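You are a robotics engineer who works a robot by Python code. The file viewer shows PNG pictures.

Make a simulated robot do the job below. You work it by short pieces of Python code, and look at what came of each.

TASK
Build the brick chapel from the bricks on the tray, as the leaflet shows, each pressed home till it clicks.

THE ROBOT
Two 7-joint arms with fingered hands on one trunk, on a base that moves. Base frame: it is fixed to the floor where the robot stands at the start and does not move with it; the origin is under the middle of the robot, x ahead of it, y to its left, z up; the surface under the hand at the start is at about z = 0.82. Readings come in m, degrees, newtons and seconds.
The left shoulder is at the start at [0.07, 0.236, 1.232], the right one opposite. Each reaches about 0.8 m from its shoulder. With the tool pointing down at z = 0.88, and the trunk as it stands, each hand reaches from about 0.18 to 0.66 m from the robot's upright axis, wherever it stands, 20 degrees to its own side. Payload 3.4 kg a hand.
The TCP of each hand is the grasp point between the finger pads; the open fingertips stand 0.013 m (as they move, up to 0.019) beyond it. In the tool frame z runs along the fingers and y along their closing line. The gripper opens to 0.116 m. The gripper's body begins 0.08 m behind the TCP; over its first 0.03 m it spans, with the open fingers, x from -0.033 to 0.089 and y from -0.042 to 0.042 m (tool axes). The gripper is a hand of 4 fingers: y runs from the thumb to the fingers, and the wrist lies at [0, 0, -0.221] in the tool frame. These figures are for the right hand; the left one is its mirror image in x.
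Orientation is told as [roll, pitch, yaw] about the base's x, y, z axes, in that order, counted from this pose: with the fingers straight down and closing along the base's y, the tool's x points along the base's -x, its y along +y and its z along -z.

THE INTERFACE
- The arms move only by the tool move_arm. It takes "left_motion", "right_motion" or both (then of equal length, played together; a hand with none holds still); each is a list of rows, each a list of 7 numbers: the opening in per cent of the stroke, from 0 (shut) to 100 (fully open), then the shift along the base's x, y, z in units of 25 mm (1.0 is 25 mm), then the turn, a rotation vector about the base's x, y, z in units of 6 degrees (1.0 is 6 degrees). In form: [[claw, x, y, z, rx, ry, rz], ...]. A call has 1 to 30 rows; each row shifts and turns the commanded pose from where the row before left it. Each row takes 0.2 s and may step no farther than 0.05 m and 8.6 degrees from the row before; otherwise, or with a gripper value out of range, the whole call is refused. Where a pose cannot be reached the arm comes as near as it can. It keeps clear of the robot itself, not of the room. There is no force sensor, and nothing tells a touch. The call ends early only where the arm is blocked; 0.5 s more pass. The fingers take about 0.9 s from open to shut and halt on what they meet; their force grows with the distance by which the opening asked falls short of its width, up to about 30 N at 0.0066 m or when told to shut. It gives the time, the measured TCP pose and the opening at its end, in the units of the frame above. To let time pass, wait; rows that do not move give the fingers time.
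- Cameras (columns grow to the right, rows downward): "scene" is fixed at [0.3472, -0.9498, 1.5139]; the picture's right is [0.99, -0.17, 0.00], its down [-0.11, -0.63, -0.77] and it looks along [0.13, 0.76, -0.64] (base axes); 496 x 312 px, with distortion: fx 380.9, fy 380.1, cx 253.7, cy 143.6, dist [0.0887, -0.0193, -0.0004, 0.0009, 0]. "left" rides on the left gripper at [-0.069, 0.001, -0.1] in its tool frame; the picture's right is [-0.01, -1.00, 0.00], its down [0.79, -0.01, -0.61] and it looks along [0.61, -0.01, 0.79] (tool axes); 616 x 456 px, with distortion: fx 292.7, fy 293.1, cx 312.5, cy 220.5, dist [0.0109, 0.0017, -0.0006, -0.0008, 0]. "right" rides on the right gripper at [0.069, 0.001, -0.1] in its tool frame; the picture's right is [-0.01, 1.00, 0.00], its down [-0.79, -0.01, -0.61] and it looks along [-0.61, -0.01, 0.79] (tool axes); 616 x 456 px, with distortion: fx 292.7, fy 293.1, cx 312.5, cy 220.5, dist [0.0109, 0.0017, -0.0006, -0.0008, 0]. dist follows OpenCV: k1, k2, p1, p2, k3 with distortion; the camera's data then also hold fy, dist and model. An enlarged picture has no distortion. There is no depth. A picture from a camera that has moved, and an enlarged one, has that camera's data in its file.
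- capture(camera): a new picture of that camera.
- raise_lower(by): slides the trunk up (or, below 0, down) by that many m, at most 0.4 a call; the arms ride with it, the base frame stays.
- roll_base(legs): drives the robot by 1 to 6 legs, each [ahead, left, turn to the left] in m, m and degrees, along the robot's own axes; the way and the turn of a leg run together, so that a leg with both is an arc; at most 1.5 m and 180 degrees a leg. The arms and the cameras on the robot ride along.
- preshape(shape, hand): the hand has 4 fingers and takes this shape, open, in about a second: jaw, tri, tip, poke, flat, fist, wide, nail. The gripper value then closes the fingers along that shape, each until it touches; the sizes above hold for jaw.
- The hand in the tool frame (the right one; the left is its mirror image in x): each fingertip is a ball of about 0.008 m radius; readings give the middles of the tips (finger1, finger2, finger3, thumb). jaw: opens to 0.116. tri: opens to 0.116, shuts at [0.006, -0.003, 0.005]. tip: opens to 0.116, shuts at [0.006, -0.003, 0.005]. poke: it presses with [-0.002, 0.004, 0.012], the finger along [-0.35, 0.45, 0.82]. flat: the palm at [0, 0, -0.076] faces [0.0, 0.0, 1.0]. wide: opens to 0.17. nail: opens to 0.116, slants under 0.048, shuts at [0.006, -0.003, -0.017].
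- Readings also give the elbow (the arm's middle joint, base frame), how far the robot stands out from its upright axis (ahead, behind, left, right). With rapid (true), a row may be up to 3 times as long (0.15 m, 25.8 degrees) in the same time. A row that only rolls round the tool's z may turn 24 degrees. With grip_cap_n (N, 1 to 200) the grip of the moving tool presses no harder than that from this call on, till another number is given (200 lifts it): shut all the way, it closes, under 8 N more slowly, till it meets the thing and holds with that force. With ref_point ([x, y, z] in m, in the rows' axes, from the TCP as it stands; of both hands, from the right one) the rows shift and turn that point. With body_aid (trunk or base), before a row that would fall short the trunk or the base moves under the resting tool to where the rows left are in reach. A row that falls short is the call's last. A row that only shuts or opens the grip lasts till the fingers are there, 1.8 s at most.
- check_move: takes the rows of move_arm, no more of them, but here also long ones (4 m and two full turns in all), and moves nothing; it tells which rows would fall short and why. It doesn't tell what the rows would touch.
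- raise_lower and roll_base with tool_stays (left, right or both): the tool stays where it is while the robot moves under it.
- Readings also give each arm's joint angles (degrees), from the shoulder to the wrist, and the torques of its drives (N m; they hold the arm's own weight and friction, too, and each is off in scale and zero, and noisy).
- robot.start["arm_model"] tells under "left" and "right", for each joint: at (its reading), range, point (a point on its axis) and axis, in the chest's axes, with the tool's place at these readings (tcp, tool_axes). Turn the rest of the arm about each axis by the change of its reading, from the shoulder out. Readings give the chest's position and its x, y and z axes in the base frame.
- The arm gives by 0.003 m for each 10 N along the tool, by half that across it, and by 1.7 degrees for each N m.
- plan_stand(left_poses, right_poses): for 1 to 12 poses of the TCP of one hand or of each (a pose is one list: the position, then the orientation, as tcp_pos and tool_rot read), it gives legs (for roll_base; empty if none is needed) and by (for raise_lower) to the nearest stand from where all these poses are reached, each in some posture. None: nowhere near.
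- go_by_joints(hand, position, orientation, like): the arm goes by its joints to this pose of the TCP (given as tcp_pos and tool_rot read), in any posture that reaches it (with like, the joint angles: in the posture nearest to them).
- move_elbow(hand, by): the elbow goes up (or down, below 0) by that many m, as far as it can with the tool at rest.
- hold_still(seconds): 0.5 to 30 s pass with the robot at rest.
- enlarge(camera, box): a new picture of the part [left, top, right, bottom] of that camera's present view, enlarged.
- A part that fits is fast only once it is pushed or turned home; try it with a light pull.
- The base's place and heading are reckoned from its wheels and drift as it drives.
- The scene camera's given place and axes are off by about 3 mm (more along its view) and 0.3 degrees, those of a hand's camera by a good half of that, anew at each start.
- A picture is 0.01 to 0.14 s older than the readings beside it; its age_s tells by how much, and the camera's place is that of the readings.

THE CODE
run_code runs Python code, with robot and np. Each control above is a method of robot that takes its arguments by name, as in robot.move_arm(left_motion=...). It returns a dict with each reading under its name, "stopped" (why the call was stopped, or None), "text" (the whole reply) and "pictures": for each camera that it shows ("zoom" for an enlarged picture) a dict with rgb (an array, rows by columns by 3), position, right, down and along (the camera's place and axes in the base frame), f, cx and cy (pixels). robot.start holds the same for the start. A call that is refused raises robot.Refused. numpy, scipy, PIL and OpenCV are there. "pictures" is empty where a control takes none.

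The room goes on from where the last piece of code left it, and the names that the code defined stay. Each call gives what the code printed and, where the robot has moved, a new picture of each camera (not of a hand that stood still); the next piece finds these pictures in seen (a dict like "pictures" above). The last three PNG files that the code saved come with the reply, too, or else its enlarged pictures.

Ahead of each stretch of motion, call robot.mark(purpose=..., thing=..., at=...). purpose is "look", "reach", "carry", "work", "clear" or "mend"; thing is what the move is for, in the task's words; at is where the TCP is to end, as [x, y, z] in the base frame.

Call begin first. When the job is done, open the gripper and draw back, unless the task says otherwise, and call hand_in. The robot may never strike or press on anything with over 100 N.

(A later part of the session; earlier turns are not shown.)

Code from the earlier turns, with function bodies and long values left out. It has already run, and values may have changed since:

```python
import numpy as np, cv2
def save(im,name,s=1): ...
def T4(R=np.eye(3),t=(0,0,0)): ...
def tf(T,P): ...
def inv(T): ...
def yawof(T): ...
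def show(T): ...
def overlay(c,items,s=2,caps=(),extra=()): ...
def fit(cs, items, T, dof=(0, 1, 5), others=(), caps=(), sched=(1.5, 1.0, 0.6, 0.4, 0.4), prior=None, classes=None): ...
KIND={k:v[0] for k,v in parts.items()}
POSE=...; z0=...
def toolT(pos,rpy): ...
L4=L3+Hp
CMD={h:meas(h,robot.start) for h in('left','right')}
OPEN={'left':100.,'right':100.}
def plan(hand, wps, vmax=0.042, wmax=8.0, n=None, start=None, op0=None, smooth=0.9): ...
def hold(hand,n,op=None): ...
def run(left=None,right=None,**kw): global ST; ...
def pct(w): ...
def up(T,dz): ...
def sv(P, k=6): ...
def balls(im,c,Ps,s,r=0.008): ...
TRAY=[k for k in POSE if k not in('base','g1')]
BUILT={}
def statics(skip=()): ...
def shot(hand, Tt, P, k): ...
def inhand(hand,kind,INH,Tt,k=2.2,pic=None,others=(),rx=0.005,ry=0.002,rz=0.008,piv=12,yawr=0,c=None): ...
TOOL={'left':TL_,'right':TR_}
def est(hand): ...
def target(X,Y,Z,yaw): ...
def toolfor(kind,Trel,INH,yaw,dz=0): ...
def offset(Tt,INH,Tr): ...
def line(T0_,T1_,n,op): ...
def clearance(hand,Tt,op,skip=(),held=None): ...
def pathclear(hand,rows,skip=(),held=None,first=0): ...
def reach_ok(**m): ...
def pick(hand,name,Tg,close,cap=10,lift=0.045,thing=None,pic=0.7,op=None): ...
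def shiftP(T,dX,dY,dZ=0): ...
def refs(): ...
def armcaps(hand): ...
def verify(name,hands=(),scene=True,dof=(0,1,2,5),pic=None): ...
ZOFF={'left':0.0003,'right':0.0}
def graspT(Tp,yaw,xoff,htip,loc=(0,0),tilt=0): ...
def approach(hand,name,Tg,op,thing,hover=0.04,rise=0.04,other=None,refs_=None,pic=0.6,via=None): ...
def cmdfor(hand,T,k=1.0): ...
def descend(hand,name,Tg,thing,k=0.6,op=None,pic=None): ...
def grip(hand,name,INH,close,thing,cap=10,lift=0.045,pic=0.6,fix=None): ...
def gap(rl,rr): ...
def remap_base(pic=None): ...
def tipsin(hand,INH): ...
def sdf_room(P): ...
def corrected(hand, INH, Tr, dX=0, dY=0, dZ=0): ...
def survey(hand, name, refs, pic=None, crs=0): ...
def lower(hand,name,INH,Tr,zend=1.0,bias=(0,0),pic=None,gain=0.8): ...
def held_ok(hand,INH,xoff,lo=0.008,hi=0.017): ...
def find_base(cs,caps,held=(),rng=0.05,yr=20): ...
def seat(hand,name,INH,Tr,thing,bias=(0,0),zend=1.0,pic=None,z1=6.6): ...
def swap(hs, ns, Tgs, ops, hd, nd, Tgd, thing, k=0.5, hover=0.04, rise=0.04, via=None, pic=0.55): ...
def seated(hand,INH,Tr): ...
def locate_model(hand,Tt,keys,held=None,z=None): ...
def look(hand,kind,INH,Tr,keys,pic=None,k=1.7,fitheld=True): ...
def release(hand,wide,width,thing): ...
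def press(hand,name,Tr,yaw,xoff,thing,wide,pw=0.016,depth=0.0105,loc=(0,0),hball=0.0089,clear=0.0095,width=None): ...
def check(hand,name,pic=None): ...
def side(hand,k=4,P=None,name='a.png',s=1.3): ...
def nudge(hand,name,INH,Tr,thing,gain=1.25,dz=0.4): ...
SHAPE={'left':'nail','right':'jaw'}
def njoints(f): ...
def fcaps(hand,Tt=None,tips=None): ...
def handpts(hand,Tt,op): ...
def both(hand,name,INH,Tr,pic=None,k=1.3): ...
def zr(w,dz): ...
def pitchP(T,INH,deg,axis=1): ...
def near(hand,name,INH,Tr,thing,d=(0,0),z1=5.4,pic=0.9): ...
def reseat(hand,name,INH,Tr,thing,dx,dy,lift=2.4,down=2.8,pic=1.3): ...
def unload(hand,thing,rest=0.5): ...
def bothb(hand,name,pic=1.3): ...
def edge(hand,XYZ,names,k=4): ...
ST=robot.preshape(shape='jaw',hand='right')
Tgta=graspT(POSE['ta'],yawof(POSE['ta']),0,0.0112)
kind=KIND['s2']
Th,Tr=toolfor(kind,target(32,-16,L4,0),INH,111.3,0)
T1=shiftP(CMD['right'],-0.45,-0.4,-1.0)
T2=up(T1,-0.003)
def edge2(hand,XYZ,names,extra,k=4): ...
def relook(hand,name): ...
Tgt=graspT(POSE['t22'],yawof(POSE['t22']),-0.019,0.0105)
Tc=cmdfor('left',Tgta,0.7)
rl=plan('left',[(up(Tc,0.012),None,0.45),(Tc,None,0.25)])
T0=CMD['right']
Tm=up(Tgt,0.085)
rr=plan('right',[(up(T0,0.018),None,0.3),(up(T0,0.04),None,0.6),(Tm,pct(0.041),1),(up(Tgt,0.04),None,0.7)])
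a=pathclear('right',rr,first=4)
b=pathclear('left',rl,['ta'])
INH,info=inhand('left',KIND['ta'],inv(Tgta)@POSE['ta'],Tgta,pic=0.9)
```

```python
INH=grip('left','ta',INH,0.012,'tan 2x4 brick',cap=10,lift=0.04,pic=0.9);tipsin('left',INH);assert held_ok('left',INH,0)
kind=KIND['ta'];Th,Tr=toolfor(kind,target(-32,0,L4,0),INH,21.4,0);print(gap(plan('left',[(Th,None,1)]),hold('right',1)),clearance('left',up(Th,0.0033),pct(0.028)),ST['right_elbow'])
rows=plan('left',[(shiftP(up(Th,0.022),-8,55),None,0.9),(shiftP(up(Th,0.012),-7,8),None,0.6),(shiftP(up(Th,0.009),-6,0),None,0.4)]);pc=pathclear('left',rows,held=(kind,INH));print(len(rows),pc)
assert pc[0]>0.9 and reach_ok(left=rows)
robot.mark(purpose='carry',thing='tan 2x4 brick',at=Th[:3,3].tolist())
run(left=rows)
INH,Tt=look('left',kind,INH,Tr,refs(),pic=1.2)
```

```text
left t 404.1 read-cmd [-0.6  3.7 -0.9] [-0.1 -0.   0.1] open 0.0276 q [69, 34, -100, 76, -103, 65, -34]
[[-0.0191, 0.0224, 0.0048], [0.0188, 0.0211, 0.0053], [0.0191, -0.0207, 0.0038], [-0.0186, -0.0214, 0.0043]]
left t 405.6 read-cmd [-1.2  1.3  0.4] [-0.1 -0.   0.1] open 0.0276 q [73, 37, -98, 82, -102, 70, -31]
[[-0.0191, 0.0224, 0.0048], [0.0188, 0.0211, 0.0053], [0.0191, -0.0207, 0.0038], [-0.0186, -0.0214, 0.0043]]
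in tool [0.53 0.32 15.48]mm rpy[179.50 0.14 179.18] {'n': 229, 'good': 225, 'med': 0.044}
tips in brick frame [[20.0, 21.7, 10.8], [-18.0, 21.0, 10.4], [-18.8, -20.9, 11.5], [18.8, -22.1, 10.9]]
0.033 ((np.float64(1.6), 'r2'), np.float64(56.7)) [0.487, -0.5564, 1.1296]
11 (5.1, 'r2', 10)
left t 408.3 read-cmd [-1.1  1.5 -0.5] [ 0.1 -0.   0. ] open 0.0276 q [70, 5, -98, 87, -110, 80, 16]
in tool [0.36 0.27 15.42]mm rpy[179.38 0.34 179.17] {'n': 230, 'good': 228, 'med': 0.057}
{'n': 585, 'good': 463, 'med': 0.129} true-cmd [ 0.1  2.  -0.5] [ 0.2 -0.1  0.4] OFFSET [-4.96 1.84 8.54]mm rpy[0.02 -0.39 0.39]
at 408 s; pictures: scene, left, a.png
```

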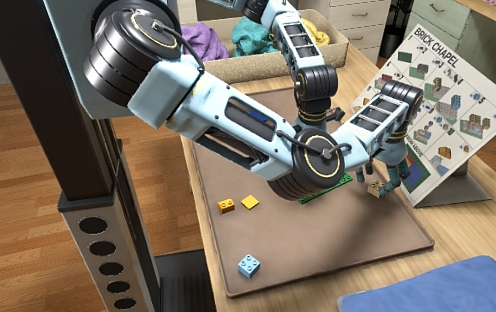

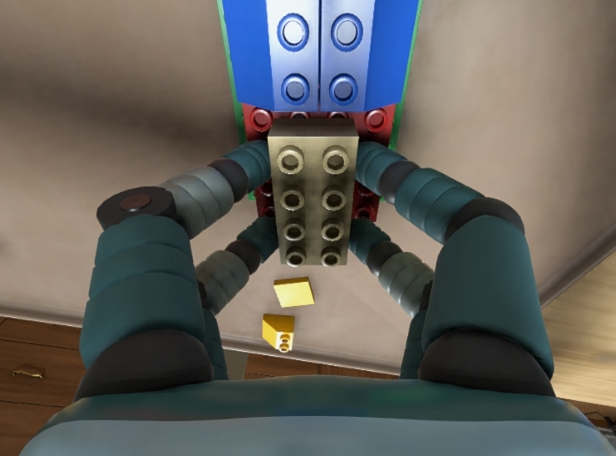

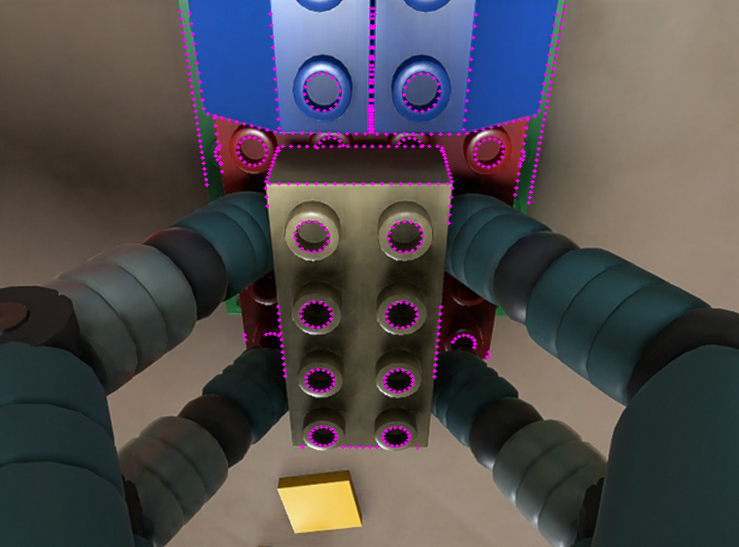

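```python
pa=np.vstack([handpts('left',CMD['left'],pct(0.045))[0],tf(CMD['left'],[[0,0,-.15],[0,0,-.22]])]);pb=np.vstack([handpts('right',CMD['right'],OPEN['right'])[0],tf(CMD['right'],[[0,0,-.15],[0,0,-.22]])])
D=np.linalg.norm(pa[:,None]-pb[None],axis=2);i,j=np.unravel_index(D.argmin(),D.shape);print(D.min(),pa[i],pb[j],show(CMD['left']),show(CMD['right']),gap(hold('left',1),hold('right',1)))
c=robot.capture(camera='right')['pictures']['right'];save(c['rgb'],'b.png',1.2)
if D.min()>0.05: INH=near('left','ta',INH,Tr,'tan 2x4 brick',(-0.2,0.3),z1=5.6,pic=1.0)
```

```text
0.07400696282493825 [ 0.61572739 -0.35596349  0.94056811] [ 0.66447811 -0.39437142  0.98088223] [579.73 -315.59 901.05]mm rpy[179.50 -0.15 -158.96] [733.65 -372.93 880.88]mm rpy[-180.00 0.00 -145.10] 0.063
left t 409.2 read-cmd [-0.7  2.6 -1.3] [-0.  -0.3  0.4] open 0.0268 q [70, 5, -98, 86, -110, 80, 15]
in tool [0.33 0.23 15.46]mm rpy[179.86 0.14 179.34] {'n': 229, 'good': 207, 'med': 0.057}
{'n': 592, 'good': 476, 'med': 0.107} true-cmd [ 0.1  2.  -0.1] [ 0.2 -0.4  0.7] OFFSET [-0.10 0.14 5.94]mm rpy[0.50 -0.23 0.16]
at 409 s; pictures: scene, left, b.png, a.png
```

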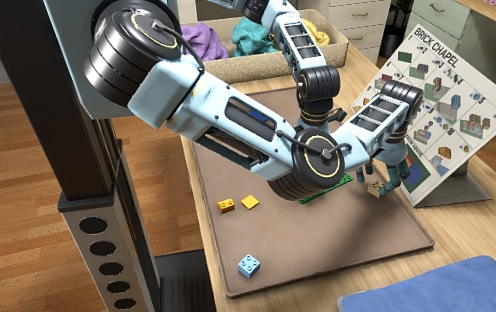

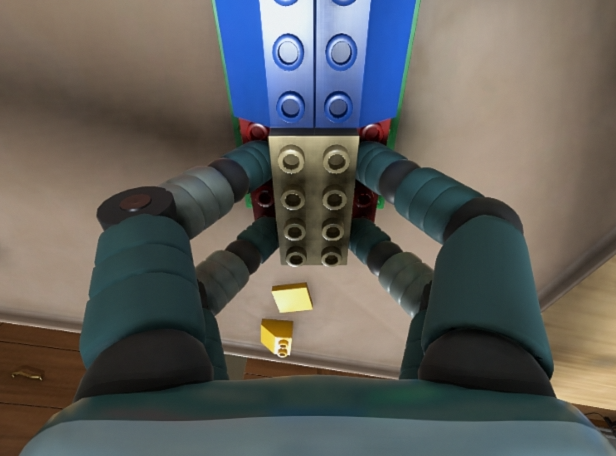

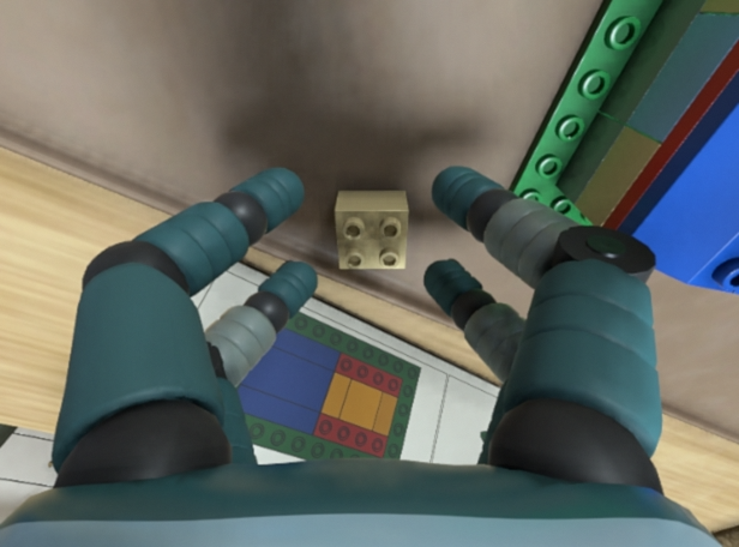

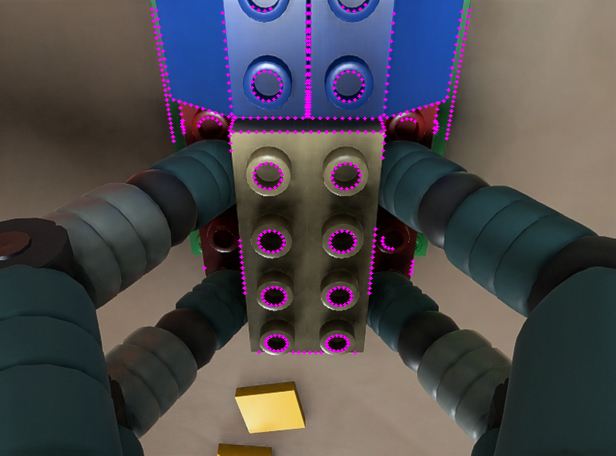

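```python
T1=shiftP(CMD['left'],-0.25,0.3,-1.0);T2=up(T1,-0.003)
run(left=np.vstack([line(CMD['left'],T1,1,OPEN['left']),line(T1,T2,2,OPEN['left'])]))
INH,Tt=look('left',kind,INH,Tr,refs(),pic=1.0);print(seated('left',INH,Tr));tipsin('left',INH)
```

```text
left t 410.2 read-cmd [-0.9  2.1  0.8] [-0.  -0.3  0.4] open 0.0268 q [69, 5, -98, 85, -110, 79, 14]
in tool [0.29 0.20 15.18]mm rpy[179.76 0.17 179.52] {'n': 229, 'good': 193, 'med': 0.056}
{'n': 612, 'good': 495, 'med': 0.104} true-cmd [1.  1.8 1.7] [ 0.2 -0.4  0.8] OFFSET [0.47 -0.11 4.06]mm rpy[0.38 -0.24 0.09]
False
tips in brick frame [[19.8, 21.0, 10.9], [-18.3, 21.0, 10.0], [-19.0, -20.8, 11.4], [20.0, -22.2, 9.1]]
at 410 s; pictures: scene, a.png
```

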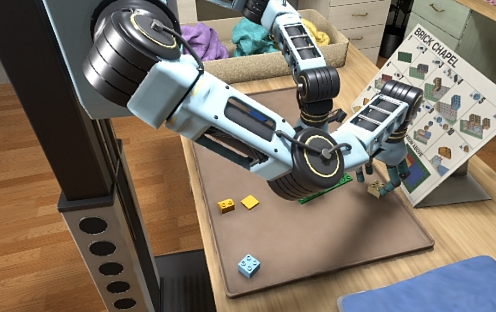

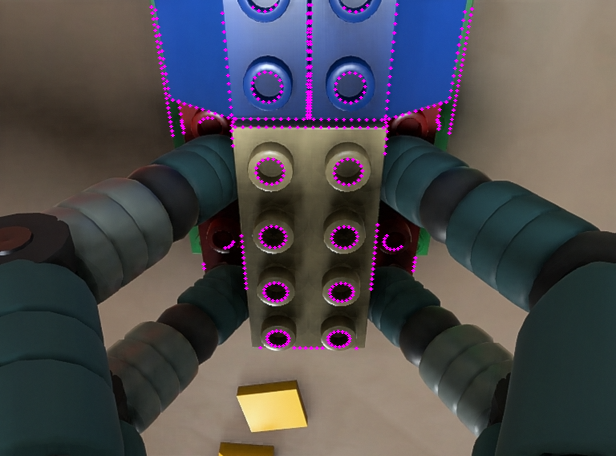

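```python
def engaged(hand,name,INH,Tr,k=3):
    Tt=TOOL[hand];P=(POSE['base']@Tr)[:3,3];c=shot(hand,Tt,P+[0,0,0.012],k);its=statics([name]+TRAY);caps=fcaps(hand,Tt)
    for dz in(3.2,3.8):
        T,i=fit([c],[(KIND[name],np.eye(4))],up(POSE['base']@Tr,dz/1000),dof=(0,1,5),others=its,caps=caps,sched=(1.2,0.7,0.4,0.4));print(dz,show(offset(T,np.eye(4),Tr)),i)
engaged('left','ta',INH,Tr)
edge2('left',[-0.02,0,L4+0.02],['s1','s2','r2'],[(kind,up(POSE['base']@Tr,0.0032))],2.4)
```

```text
3.2 [-0.17 -0.30 3.20]mm rpy[0.00 0.00 0.10] {'n': 194, 'good': 168, 'med': 0.108}
3.8 [0.23 -0.27 3.80]mm rpy[0.00 0.00 0.14] {'n': 193, 'good': 183, 'med': 0.069}
at 410 s; pictures: b.png
```

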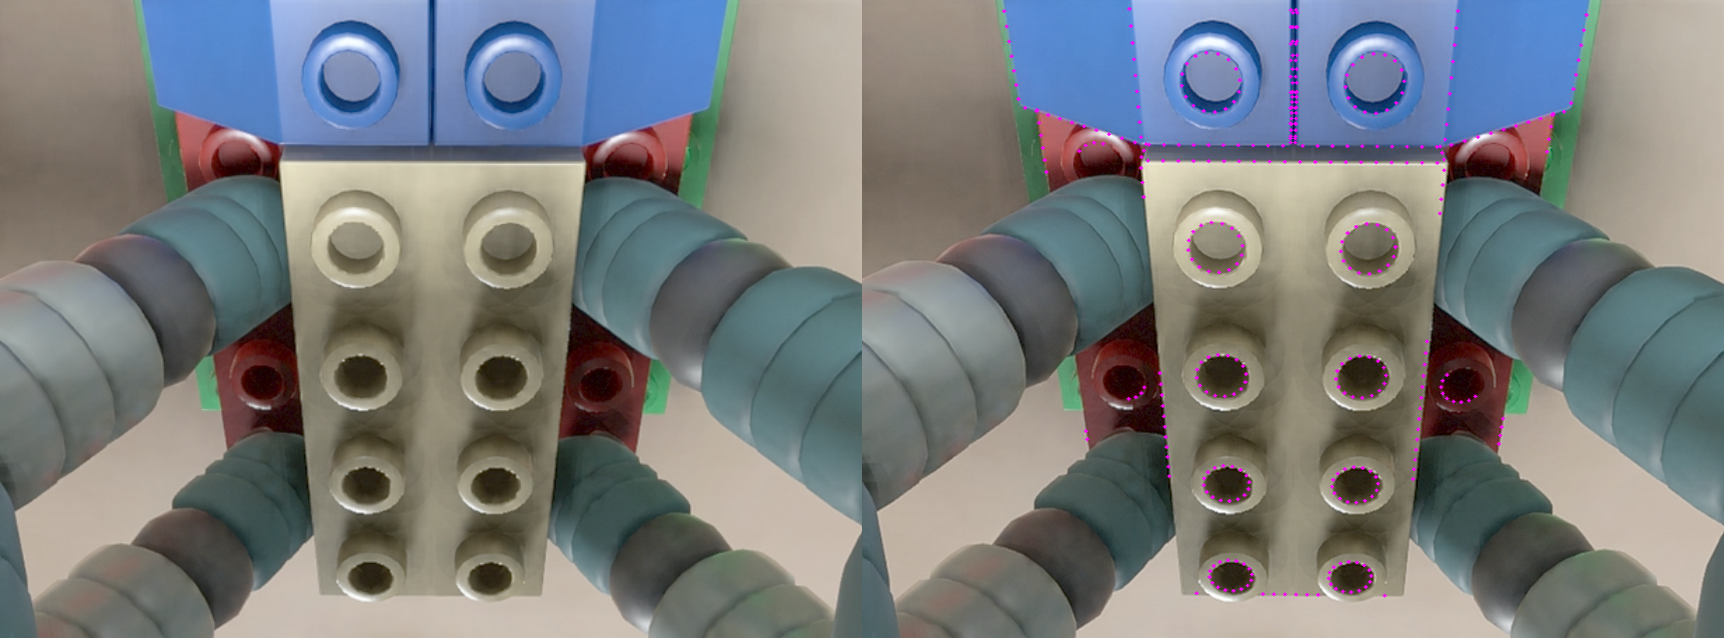

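```python
unload('left','tan 2x4 brick',0.3)
press('left','ta',Tr,21.4,0,'tan 2x4 brick',0.042,pw=0.004,depth=0.0115,hball=0.0117,clear=0.0075)
relook('left','ta')
edge('left',[-0.012,0,L4+0.02],['ta','s1','s2','r2'],2.6);print(check('left','ta'))
```

```text
left t 410.5 read-cmd [-0.9  2.1 -0.4] [-0.  -0.3  0.4] open 0.0268 q [69, 5, -98, 85, -110, 79, 14]
left t 411.5 read-cmd [0.2 2.4 0.9] [-0.  -0.3  0.4] open 0.0424 q [69, 5, -98, 85, -110, 79, 15]
tips [28.5 29.1 29.  28.9]
left t 415.4 read-cmd [-0.   1.3 11.3] [-0.2 -0.2  0.3] open 0.0054 q [71, 6, -97, 88, -109, 80, 16]
[[-0.0191, 0.0089, 0.0042], [0.0194, 0.0105, 0.0048], [0.0194, -0.0095, 0.0033], [-0.0186, -0.0106, 0.0035]]
{'n': 557, 'good': 423, 'med': 0.106} true-cmd [ 1.1  0.9 12.1]
ta height off home (good, mm, n) (49, -0.36, 57) ref {'n': 557, 'good': 428, 'med': 0.106} true-cmd [ 1.1  0.9 12.1]
-0.36
at 415 s; pictures: scene, left, a.png
```

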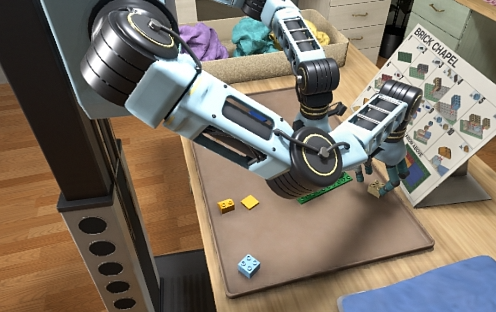

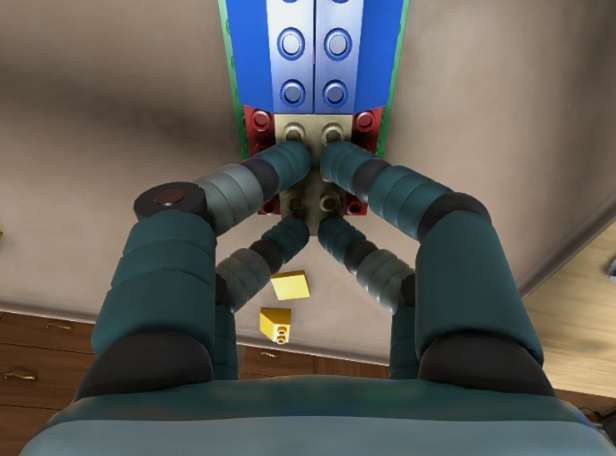

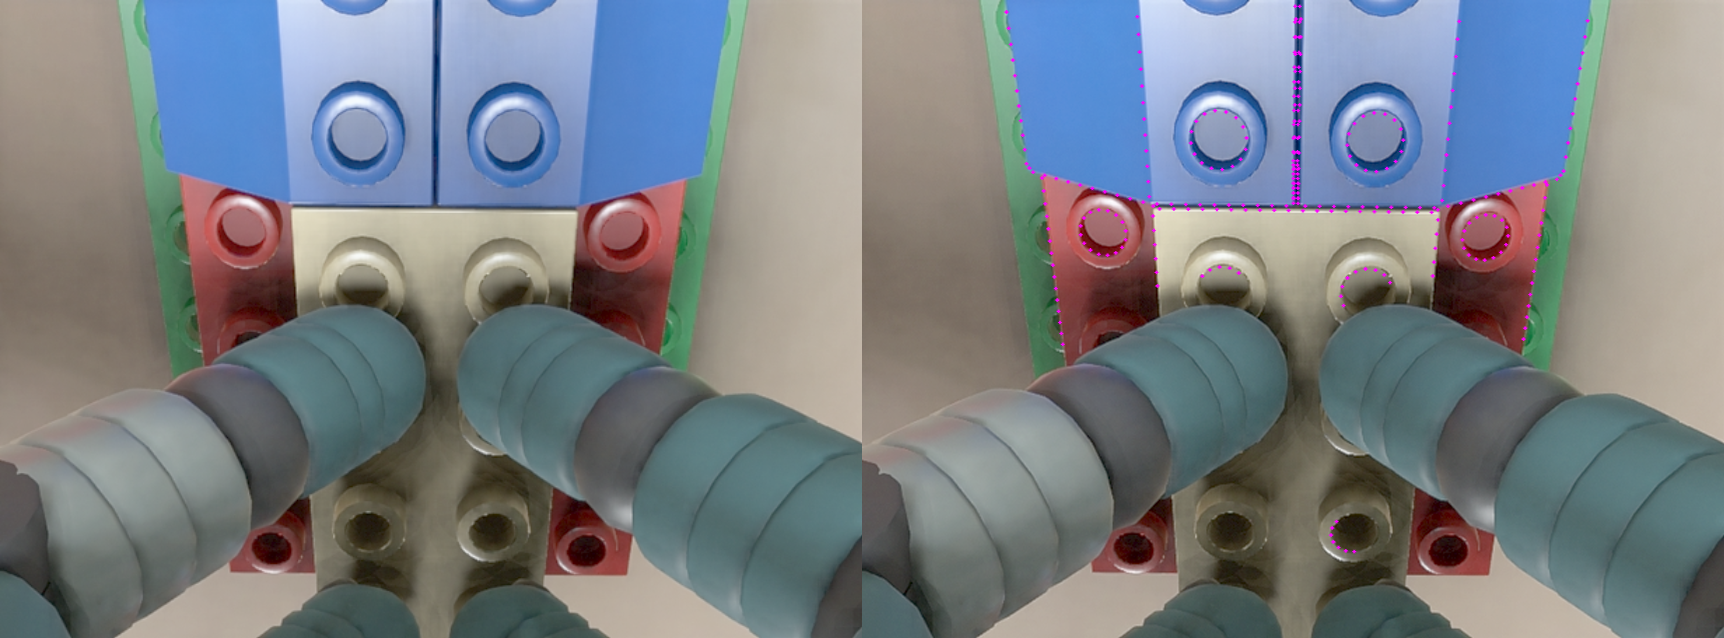

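```python
Tgb=toolT(tf(POSE['bt'],[0,0,-0.006]),[0,0,yawof(POSE['bt'])])
Tgt=graspT(POSE['t22'],yawof(POSE['t22']),-0.019,0.0108)
Tc=cmdfor('right',Tgt,0.8);rr=plan('right',[(up(Tc,0.012),None,0.45),(Tc,None,0.25)])
T0=CMD['left']
rl=plan('left',[(up(T0,0.018),None,0.3),(up(T0,0.035),None,0.6),(up(Tgb,0.075),100,1),(up(Tgb,0.04),None,0.7)])
a=pathclear('left',rl,first=4);b=pathclear('right',rr,['t22']);print(len(rl),len(rr),a,b,gap(rl,rr))
assert a[0]>3 and b[0]>0 and reach_ok(left=rl,right=rr)
robot.mark(purpose='reach',thing='blue tile, tan 2x2 brick',at=Tgb[:3,3].tolist())
run(left=rl,right=rr,grip_cap_n=10)
INHt,info=inhand('right',KIND['t22'],inv(Tgt)@POSE['t22'],Tgt,pic=0.9);tipsin('right',INHt)
survey('left','bt',[],pic=0.8)
```

```text
16 5 (17.7, 'ta', 4) (4.9, 'room', 4) 0.046
left t 420.0 read-cmd [0.2 0.9 1.5] [-0.   0.   0.1] open 0.1157 q [59, 69, -99, 124, -123, 66, 81]
right t 420.0 read-cmd [ 0.8 -0.5 -1.6] [-0.2 -0.2  0.2] open 0.041 q [50, 16, -62, 61, -131, 82, 93]
in tool [-18.34 0.34 17.19]mm rpy[-179.71 -1.06 -179.62] {'n': 178, 'good': 162, 'med': 0.092}
tips in brick frame [[-38.0, 27.5, 11.8], [0.9, 27.7, 11.7], [1.0, -28.6, 12.9], [-37.0, -29.0, 11.9]]
bt seen off by [ 0.1 -0.   0.1] 0.0 {'n': 150, 'good': 149, 'med': 0.04} true-cmd [0.2 1.  1.3]
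at 420 s; pictures: scene, right, left, a.png, b.png
```

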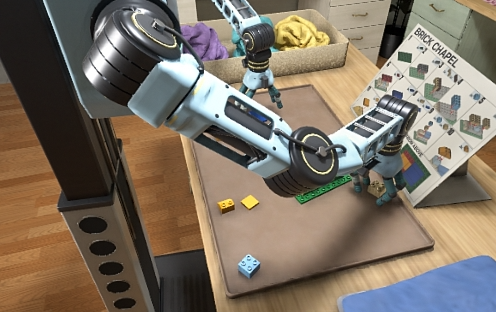

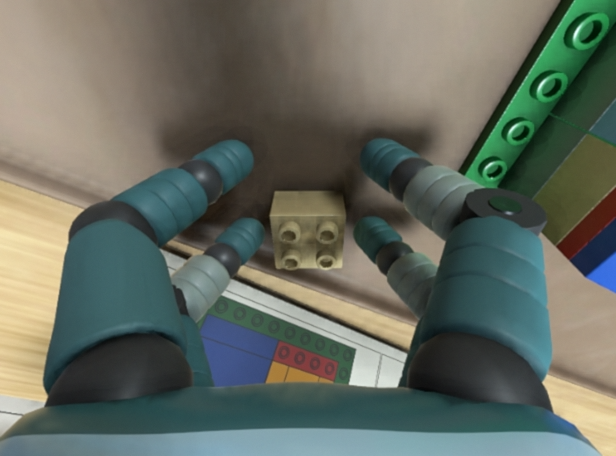

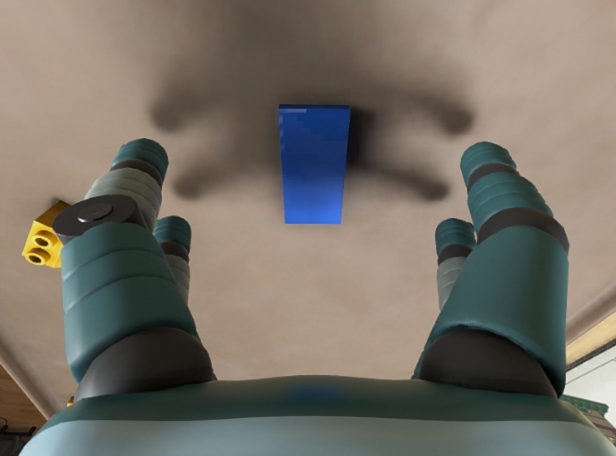

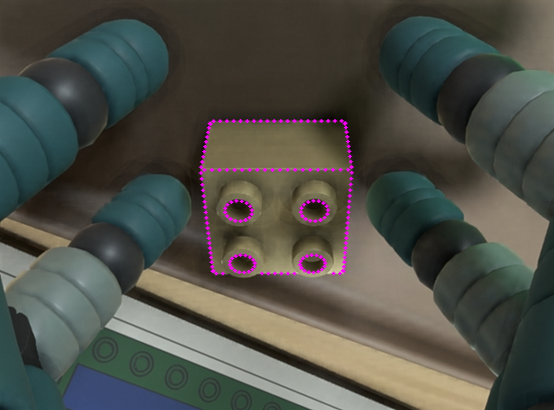

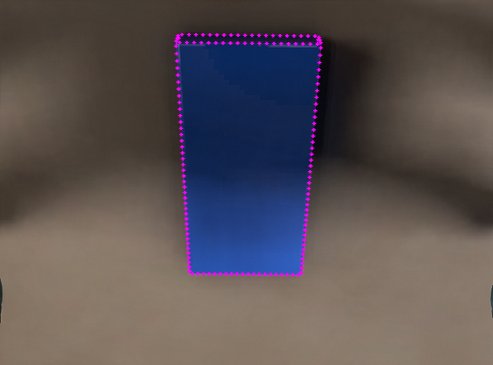

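```python
INHt=grip('right','t22',INHt,0.012,'tan 2x2 brick',cap=10,lift=0.03,pic=0.8,fix=[0,0,0.001]);tipsin('right',INHt);assert held_ok('right',INHt,-0.019)
ST=robot.preshape(shape='nail',hand='left');SHAPE['left']='nail';OPEN['left']=100.
Tw=toolT([0.490,-0.450,z0+0.075],[0,0,25]);Tm=toolT([0.66,-0.455,z0+0.065],[0,0,31])
rr=plan('right',[(Tm,None,0.9),(Tw,None,0.9)])
Tc=cmdfor('left',Tgb,0.8);rl=plan('left',[(up(Tc,0.034),pct(0.042),0.5),(up(Tc,0.012),None,0.25)])
a=pathclear('right',rr,held=(KIND['t22'],INHt));b=pathclear('left',rl);print(len(rl),len(rr),a,b,gap(rl,rr))
assert a[0]>5 and b[0]>0 and reach_ok(left=rl,right=rr)
robot.mark(purpose='reach',thing='blue tile',at=Tgb[:3,3].tolist())
run(left=rl,right=rr);print(ST['left_fingertips'])
INH,info=inhand('left',KIND['bt'],inv(up(Tgb,0.012))@POSE['bt'],up(Tgb,0.012),pic=1.0,piv=0);tipsin('left',INH);remap_base()
```

```text
right t 425.2 read-cmd [-0.3 -0.2 -1.3] [-0.2 -0.2  0.2] open 0.0225 q [49, 15, -62, 60, -131, 82, 93]
[[0.0193, 0.0064, -0.0003], [-0.0194, 0.0212, 0.0036], [-0.0189, -0.0212, 0.0048], [0.0185, -0.0114, 0.002]]
right t 427.4 read-cmd [ 1.8 -1.1 -1.5] [-0.2 -0.2  0.2] open 0.0225 q [51, 18, -61, 66, -130, 86, 95]
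[[0.0193, 0.0064, -0.0003], [-0.0194, 0.0212, 0.0036], [-0.0189, -0.0212, 0.0048], [0.0185, -0.0114, 0.002]]
in tool [-18.96 0.59 15.30]mm rpy[-179.36 -0.06 -179.92] {'n': 87, 'good': 81, 'med': 0.054}
tips in brick frame [[-38.3, 5.9, 15.5], [0.4, 20.7, 11.5], [-0.0, -21.7, 10.7], [-37.5, -11.9, 13.4]]
7 10 (23.6, 'room', 0) (7.5, 'bt', 6) 0.33
left t 432.1 read-cmd [0.2 0.6 1. ] [-0.   0.   0.1] open 0.0414 q [56, 66, -100, 119, -125, 63, 81]
right t 432.1 read-cmd [-0.2 -5.7 -2.2] [ 0.  -0.5  0.3] open 0.0223 q [20, 61, -57, 135, -132, 88, 130]
[[-0.0191, 0.0268, -0.0148], [0.0192, 0.0266, -0.0147], [0.0187, -0.0274, -0.015], [-0.0193, -0.0267, -0.0145]]
in tool [-0.40 -0.06 5.63]mm rpy[-179.95 0.36 -179.95] {'n': 150, 'good': 150, 'med': 0.045}
tips in brick frame [[18.8, 26.9, 20.3], [-19.5, 26.7, 20.4], [-18.9, -27.3, 20.8], [19.1, -26.6, 20.0]]
plate moved [-0.20 -0.04 0.00]mm rpy[0.00 0.00 -0.45] {'n': 1454, 'good': 1064, 'med': 0.122}
at 433 s; pictures: scene, right, left, a.png
```

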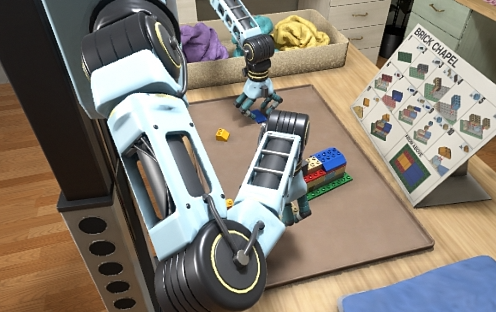

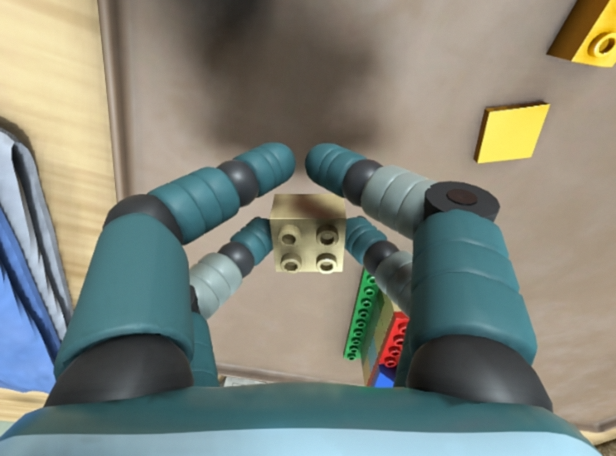

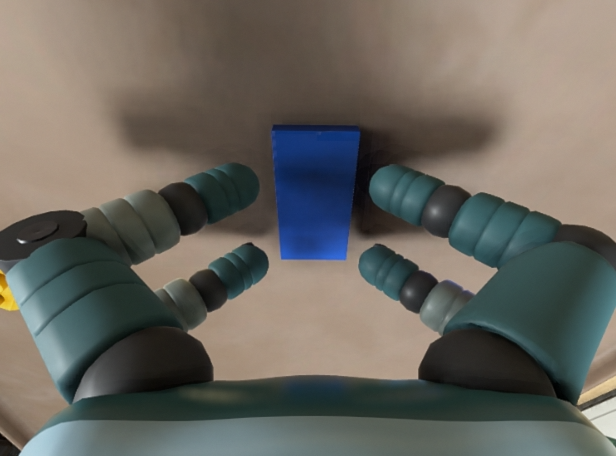

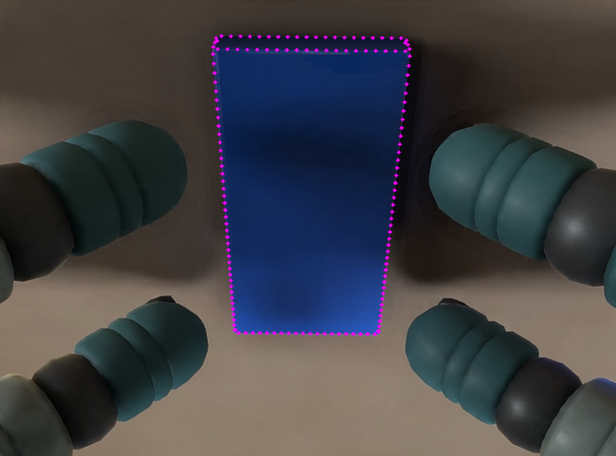

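```python
run(left=np.array([zr(0.042,-6),zr(0.042,-5),zr(0.042,-3.2)]));print(ST['left_fingertips'])
INH,info=inhand('left',KIND['bt'],T4(t=(0,0,-0.012))@INH,est('left'),piv=0);tipsin('left',INH)
run(left=np.array([zr(0.0,0)]),grip_cap_n=5);print(ST['left_fingertips'])
INH,info=inhand('left',KIND['bt'],INH,est('left'),piv=0,pic=1.0);tipsin('left',INH)
```

```text
left t 435.9 read-cmd [0.8 0.6 2.1] [0.1 0.  0.1] open 0.0413 q [54, 64, -100, 116, -126, 62, 81]
[[-0.0191, 0.0268, -0.0148], [0.0192, 0.0266, -0.0147], [0.0187, -0.0274, -0.015], [-0.0193, -0.0267, -0.0145]]
in tool [-0.81 0.29 -6.93]mm rpy[179.97 0.23 -179.95] {'n': 150, 'good': 149, 'med': 0.047}
tips in brick frame [[18.3, 26.5, 7.8], [-20.0, 26.3, 7.9], [-19.4, -27.7, 8.1], [18.5, -27.0, 7.5]]
left t 437.1 read-cmd [0.4 1.4 1.6] [-0.   0.   0.1] open 0.0253 q [54, 64, -100, 116, -126, 62, 81]
[[-0.0194, 0.0209, -0.0172], [0.019, 0.0207, -0.0177], [0.0192, -0.0207, -0.0168], [-0.0189, -0.0215, -0.0169]]
in tool [-1.02 -0.01 -7.84]mm rpy[179.90 0.42 179.50] {'n': 97, 'good': 95, 'med': 0.033}
tips in brick frame [[18.6, 20.7, 9.3], [-19.8, 20.9, 10.0], [-20.3, -20.5, 9.1], [17.8, -21.7, 8.9]]
at 437 s; pictures: scene, left, a.png
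```

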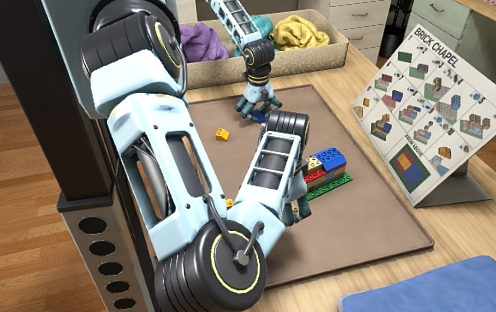

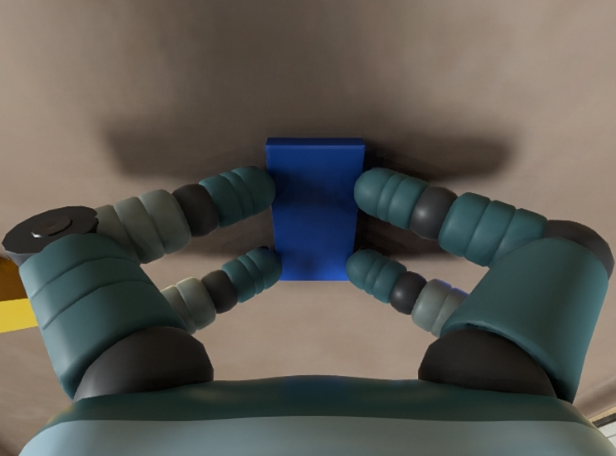

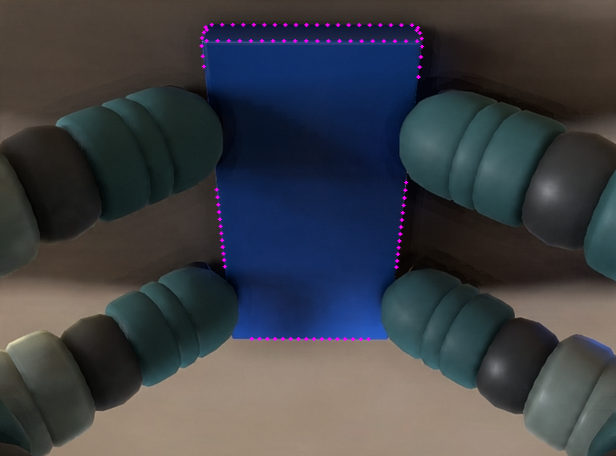

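```python
robot.mark(purpose='carry',thing='blue tile',at=up(CMD['left'],0.016)[:3,3].tolist())
run(left=np.array([zr(0,8),zr(0,8)]));print(ST['left_fingertips'])
INH,info=inhand('left',KIND['bt'],T4(t=(0,0,0.003))@INH,est('left'),piv=0,pic=1.0,rz=0.014);tipsin('left',INH)
```

```text
left t 438.4 read-cmd [-1.2  1.6  1.7] [0.1 0.1 0.2] open 0.0118 q [55, 66, -99, 119, -125, 64, 81]
[[-0.0192, 0.0132, -0.018], [0.0193, 0.0137, -0.017], [0.019, -0.0136, -0.0172], [-0.019, -0.0136, -0.0167]]
in tool [-0.23 -0.56 7.80]mm rpy[-179.19 0.51 179.93] {'n': 68, 'good': 68, 'med': 0.038}
tips in brick frame [[19.2, 14.1, 25.4], [-19.3, 14.6, 24.8], [-19.0, -12.7, 25.4], [19.0, -12.7, 24.5]]
at 439 s; pictures: scene, left, a.png
```

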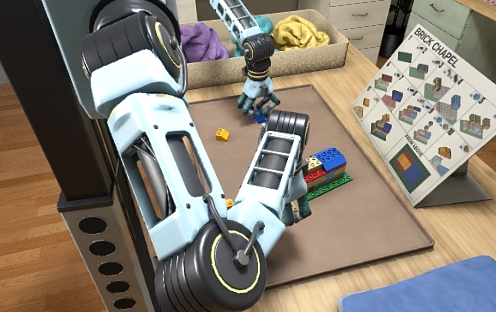

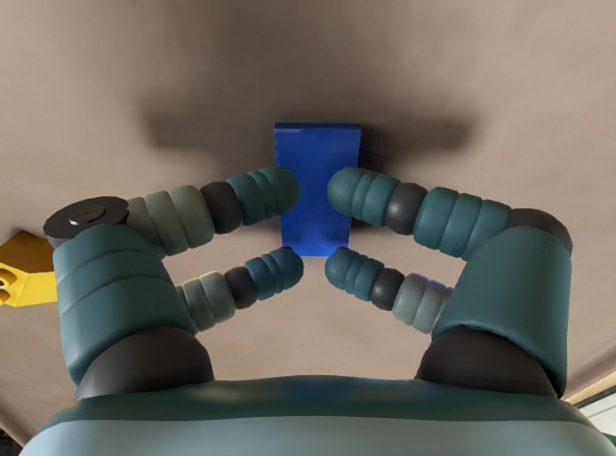

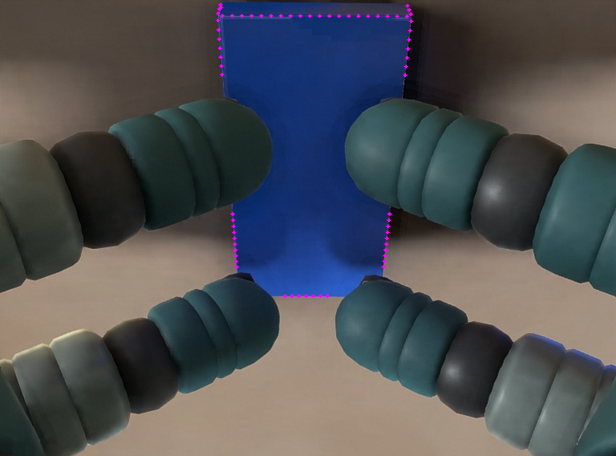

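```python
Tt=POSE['bt']@inv(INH);TOOL['left']=Tt
P=tf(Tt,[0,0,-0.012]);c=sv(P,12);g=(255*(c['rgb']/255.)**0.6).astype(np.uint8)
im=cv2.resize(g,None,fx=2.4,fy=2.4,interpolation=cv2.INTER_CUBIC);save(balls(im.copy(),c,tf(Tt,np.array(ST['left_fingertips'])),2.4),'a.png')
c=shot('left',Tt,tf(Tt,[0.019,0,-0.012]),6);g=(255*(c['rgb']/255.)**0.5).astype(np.uint8)
im=cv2.resize(g,None,fx=2,fy=2,interpolation=cv2.INTER_CUBIC);save(balls(im.copy(),c,tf(Tt,np.array(ST['left_fingertips'])),2),'b.png');cL=c
c=shot('left',Tt,tf(Tt,[-0.019,0,-0.012]),4);g=(255*(c['rgb']/255.)**0.5).astype(np.uint8)
im=cv2.resize(g,None,fx=2,fy=2,interpolation=cv2.INTER_CUBIC);save(balls(im.copy(),c,tf(Tt,np.array(ST['left_fingertips'])),2),'c.png');cN=c
```

```text
at 442 s; pictures: a.png, b.png, c.png
```

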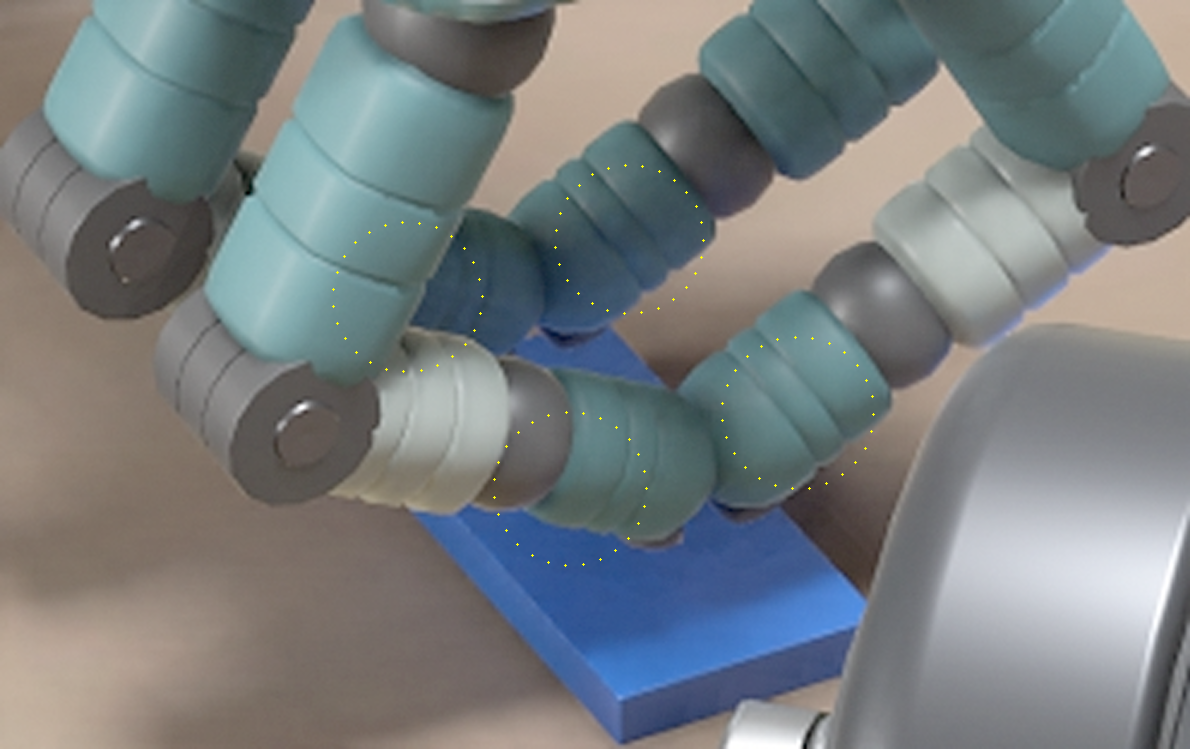

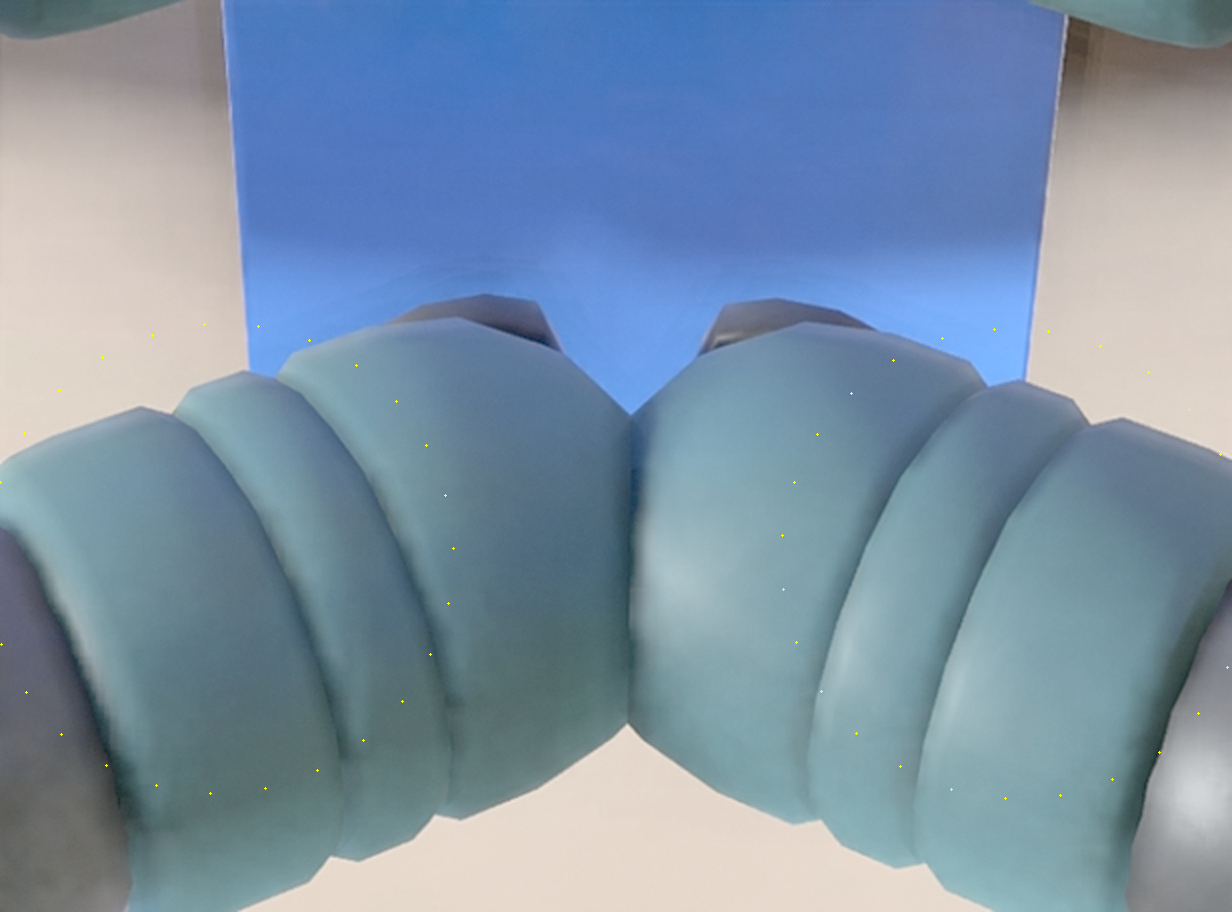

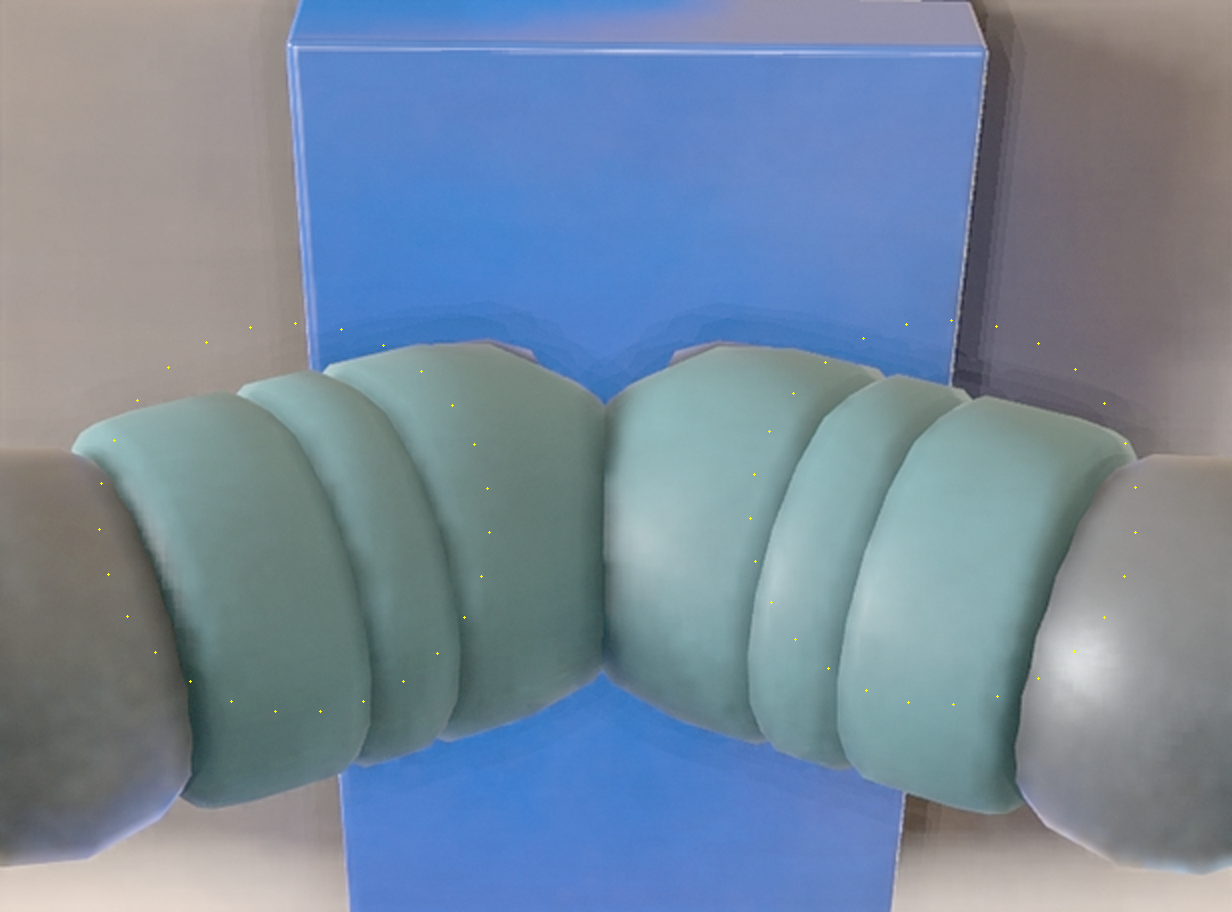

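```python
robot.mark(purpose='mend',thing='blue tile',at=Tgb[:3,3].tolist())
run(left=np.array([zr(0.040,0),zr(0.040,-3),zr(0.040,-7),zr(0.040,-4.5),zr(0.040,-2.5)]),grip_cap_n=30);print(ST['left_fingertips'])
INH,info=inhand('left',KIND['bt'],T4(t=(0,0,-0.0148))@INH,est('left'),piv=0);tipsin('left',INH)
run(left=np.array([zr(0.010,-1.0),zr(0.010,0),zr(0.010,0)]),grip_cap_n=30);print(ST['left_fingertips'])
INH,info=inhand('left',KIND['bt'],INH,est('left'),piv=0,pic=1.0);tipsin('left',INH)
```

```text
left t 444.8 read-cmd [-1.4  1.2  1.7] [-0.1  0.1  0.2] open 0.0395 q [54, 64, -100, 116, -126, 62, 81]
[[-0.0197, 0.0258, -0.0161], [0.0186, 0.0261, -0.0162], [0.019, -0.0265, -0.0154], [-0.0185, -0.0263, -0.0162]]
in tool [0.09 -0.20 -7.40]mm rpy[179.81 0.31 179.99] {'n': 150, 'good': 149, 'med': 0.048}
tips in brick frame [[19.8, 26.0, 8.7], [-18.5, 26.3, 9.0], [-18.9, -26.3, 8.0], [18.6, -26.1, 8.6]]
left t 446.2 read-cmd [-0.4 -0.1  3.3] [-0.   0.1  0.2] open 0.0243 q [54, 64, -100, 116, -127, 62, 81]
[[-0.0195, 0.0211, -0.0181], [0.0191, 0.0197, -0.0182], [0.0195, -0.0196, -0.0174], [-0.0188, -0.0199, -0.0174]]
in tool [-0.16 0.33 -8.52]mm rpy[179.99 0.39 178.54] {'n': 93, 'good': 91, 'med': 0.037}
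tips in brick frame [[19.9, 20.3, 9.4], [-18.7, 19.8, 9.8], [-20.1, -19.4, 9.0], [18.2, -20.7, 8.8]]
at 446 s; pictures: scene, left, a.png
```

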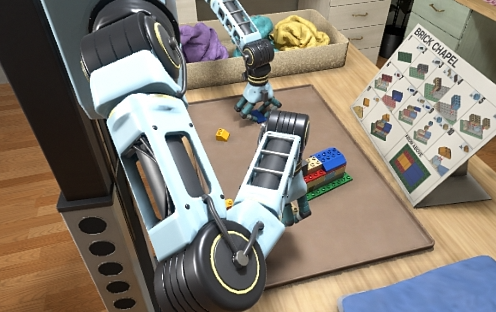

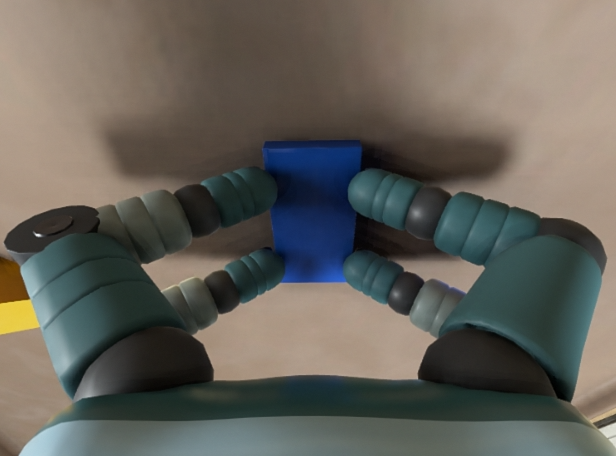

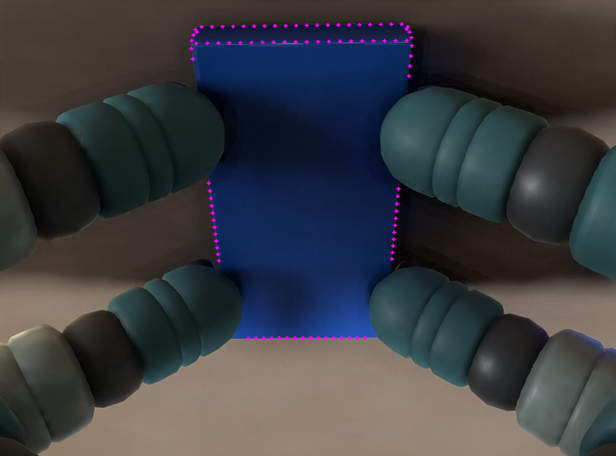

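```python
def nailpic(hand,Tt,name):
    sx=1 if hand=='left' else -1
    c=shot(hand,Tt,tf(Tt,[0.019*sx,0,-0.012]),4.2);g=(255*(c['rgb']/255.)**0.5).astype(np.uint8)
    save(cv2.resize(g,None,fx=2,fy=2,interpolation=cv2.INTER_CUBIC)[150:650],name)
nailpic('left',est('left'),'b.png')
run(left=np.array([zr(0.010,0.7)]*6+[zr(0.010,0)]));print(ST['left_fingertips'])
INH,info=inhand('left',KIND['bt'],INH,est('left'),piv=0,pic=1.0);tipsin('left',INH)
nailpic('left',est('left'),'c.png')
```

```text
left t 450.9 read-cmd [-2.3  0.4  1.4] [-0.   0.   0.2] open 0.0217 q [54, 64, -100, 117, -127, 62, 81]
[[-0.0199, 0.0187, -0.0174], [0.0196, 0.0184, -0.0184], [0.0193, -0.0183, -0.0181], [-0.0194, -0.0179, -0.0176]]
in tool [-0.36 0.19 -6.22]mm rpy[179.76 0.36 178.72] {'n': 88, 'good': 87, 'med': 0.033}
tips in brick frame [[20.0, 18.0, 11.1], [-19.5, 18.6, 12.4], [-20.0, -18.1, 11.9], [18.7, -18.6, 11.2]]
at 452 s; pictures: scene, left, b.png, a.png, c.png
```

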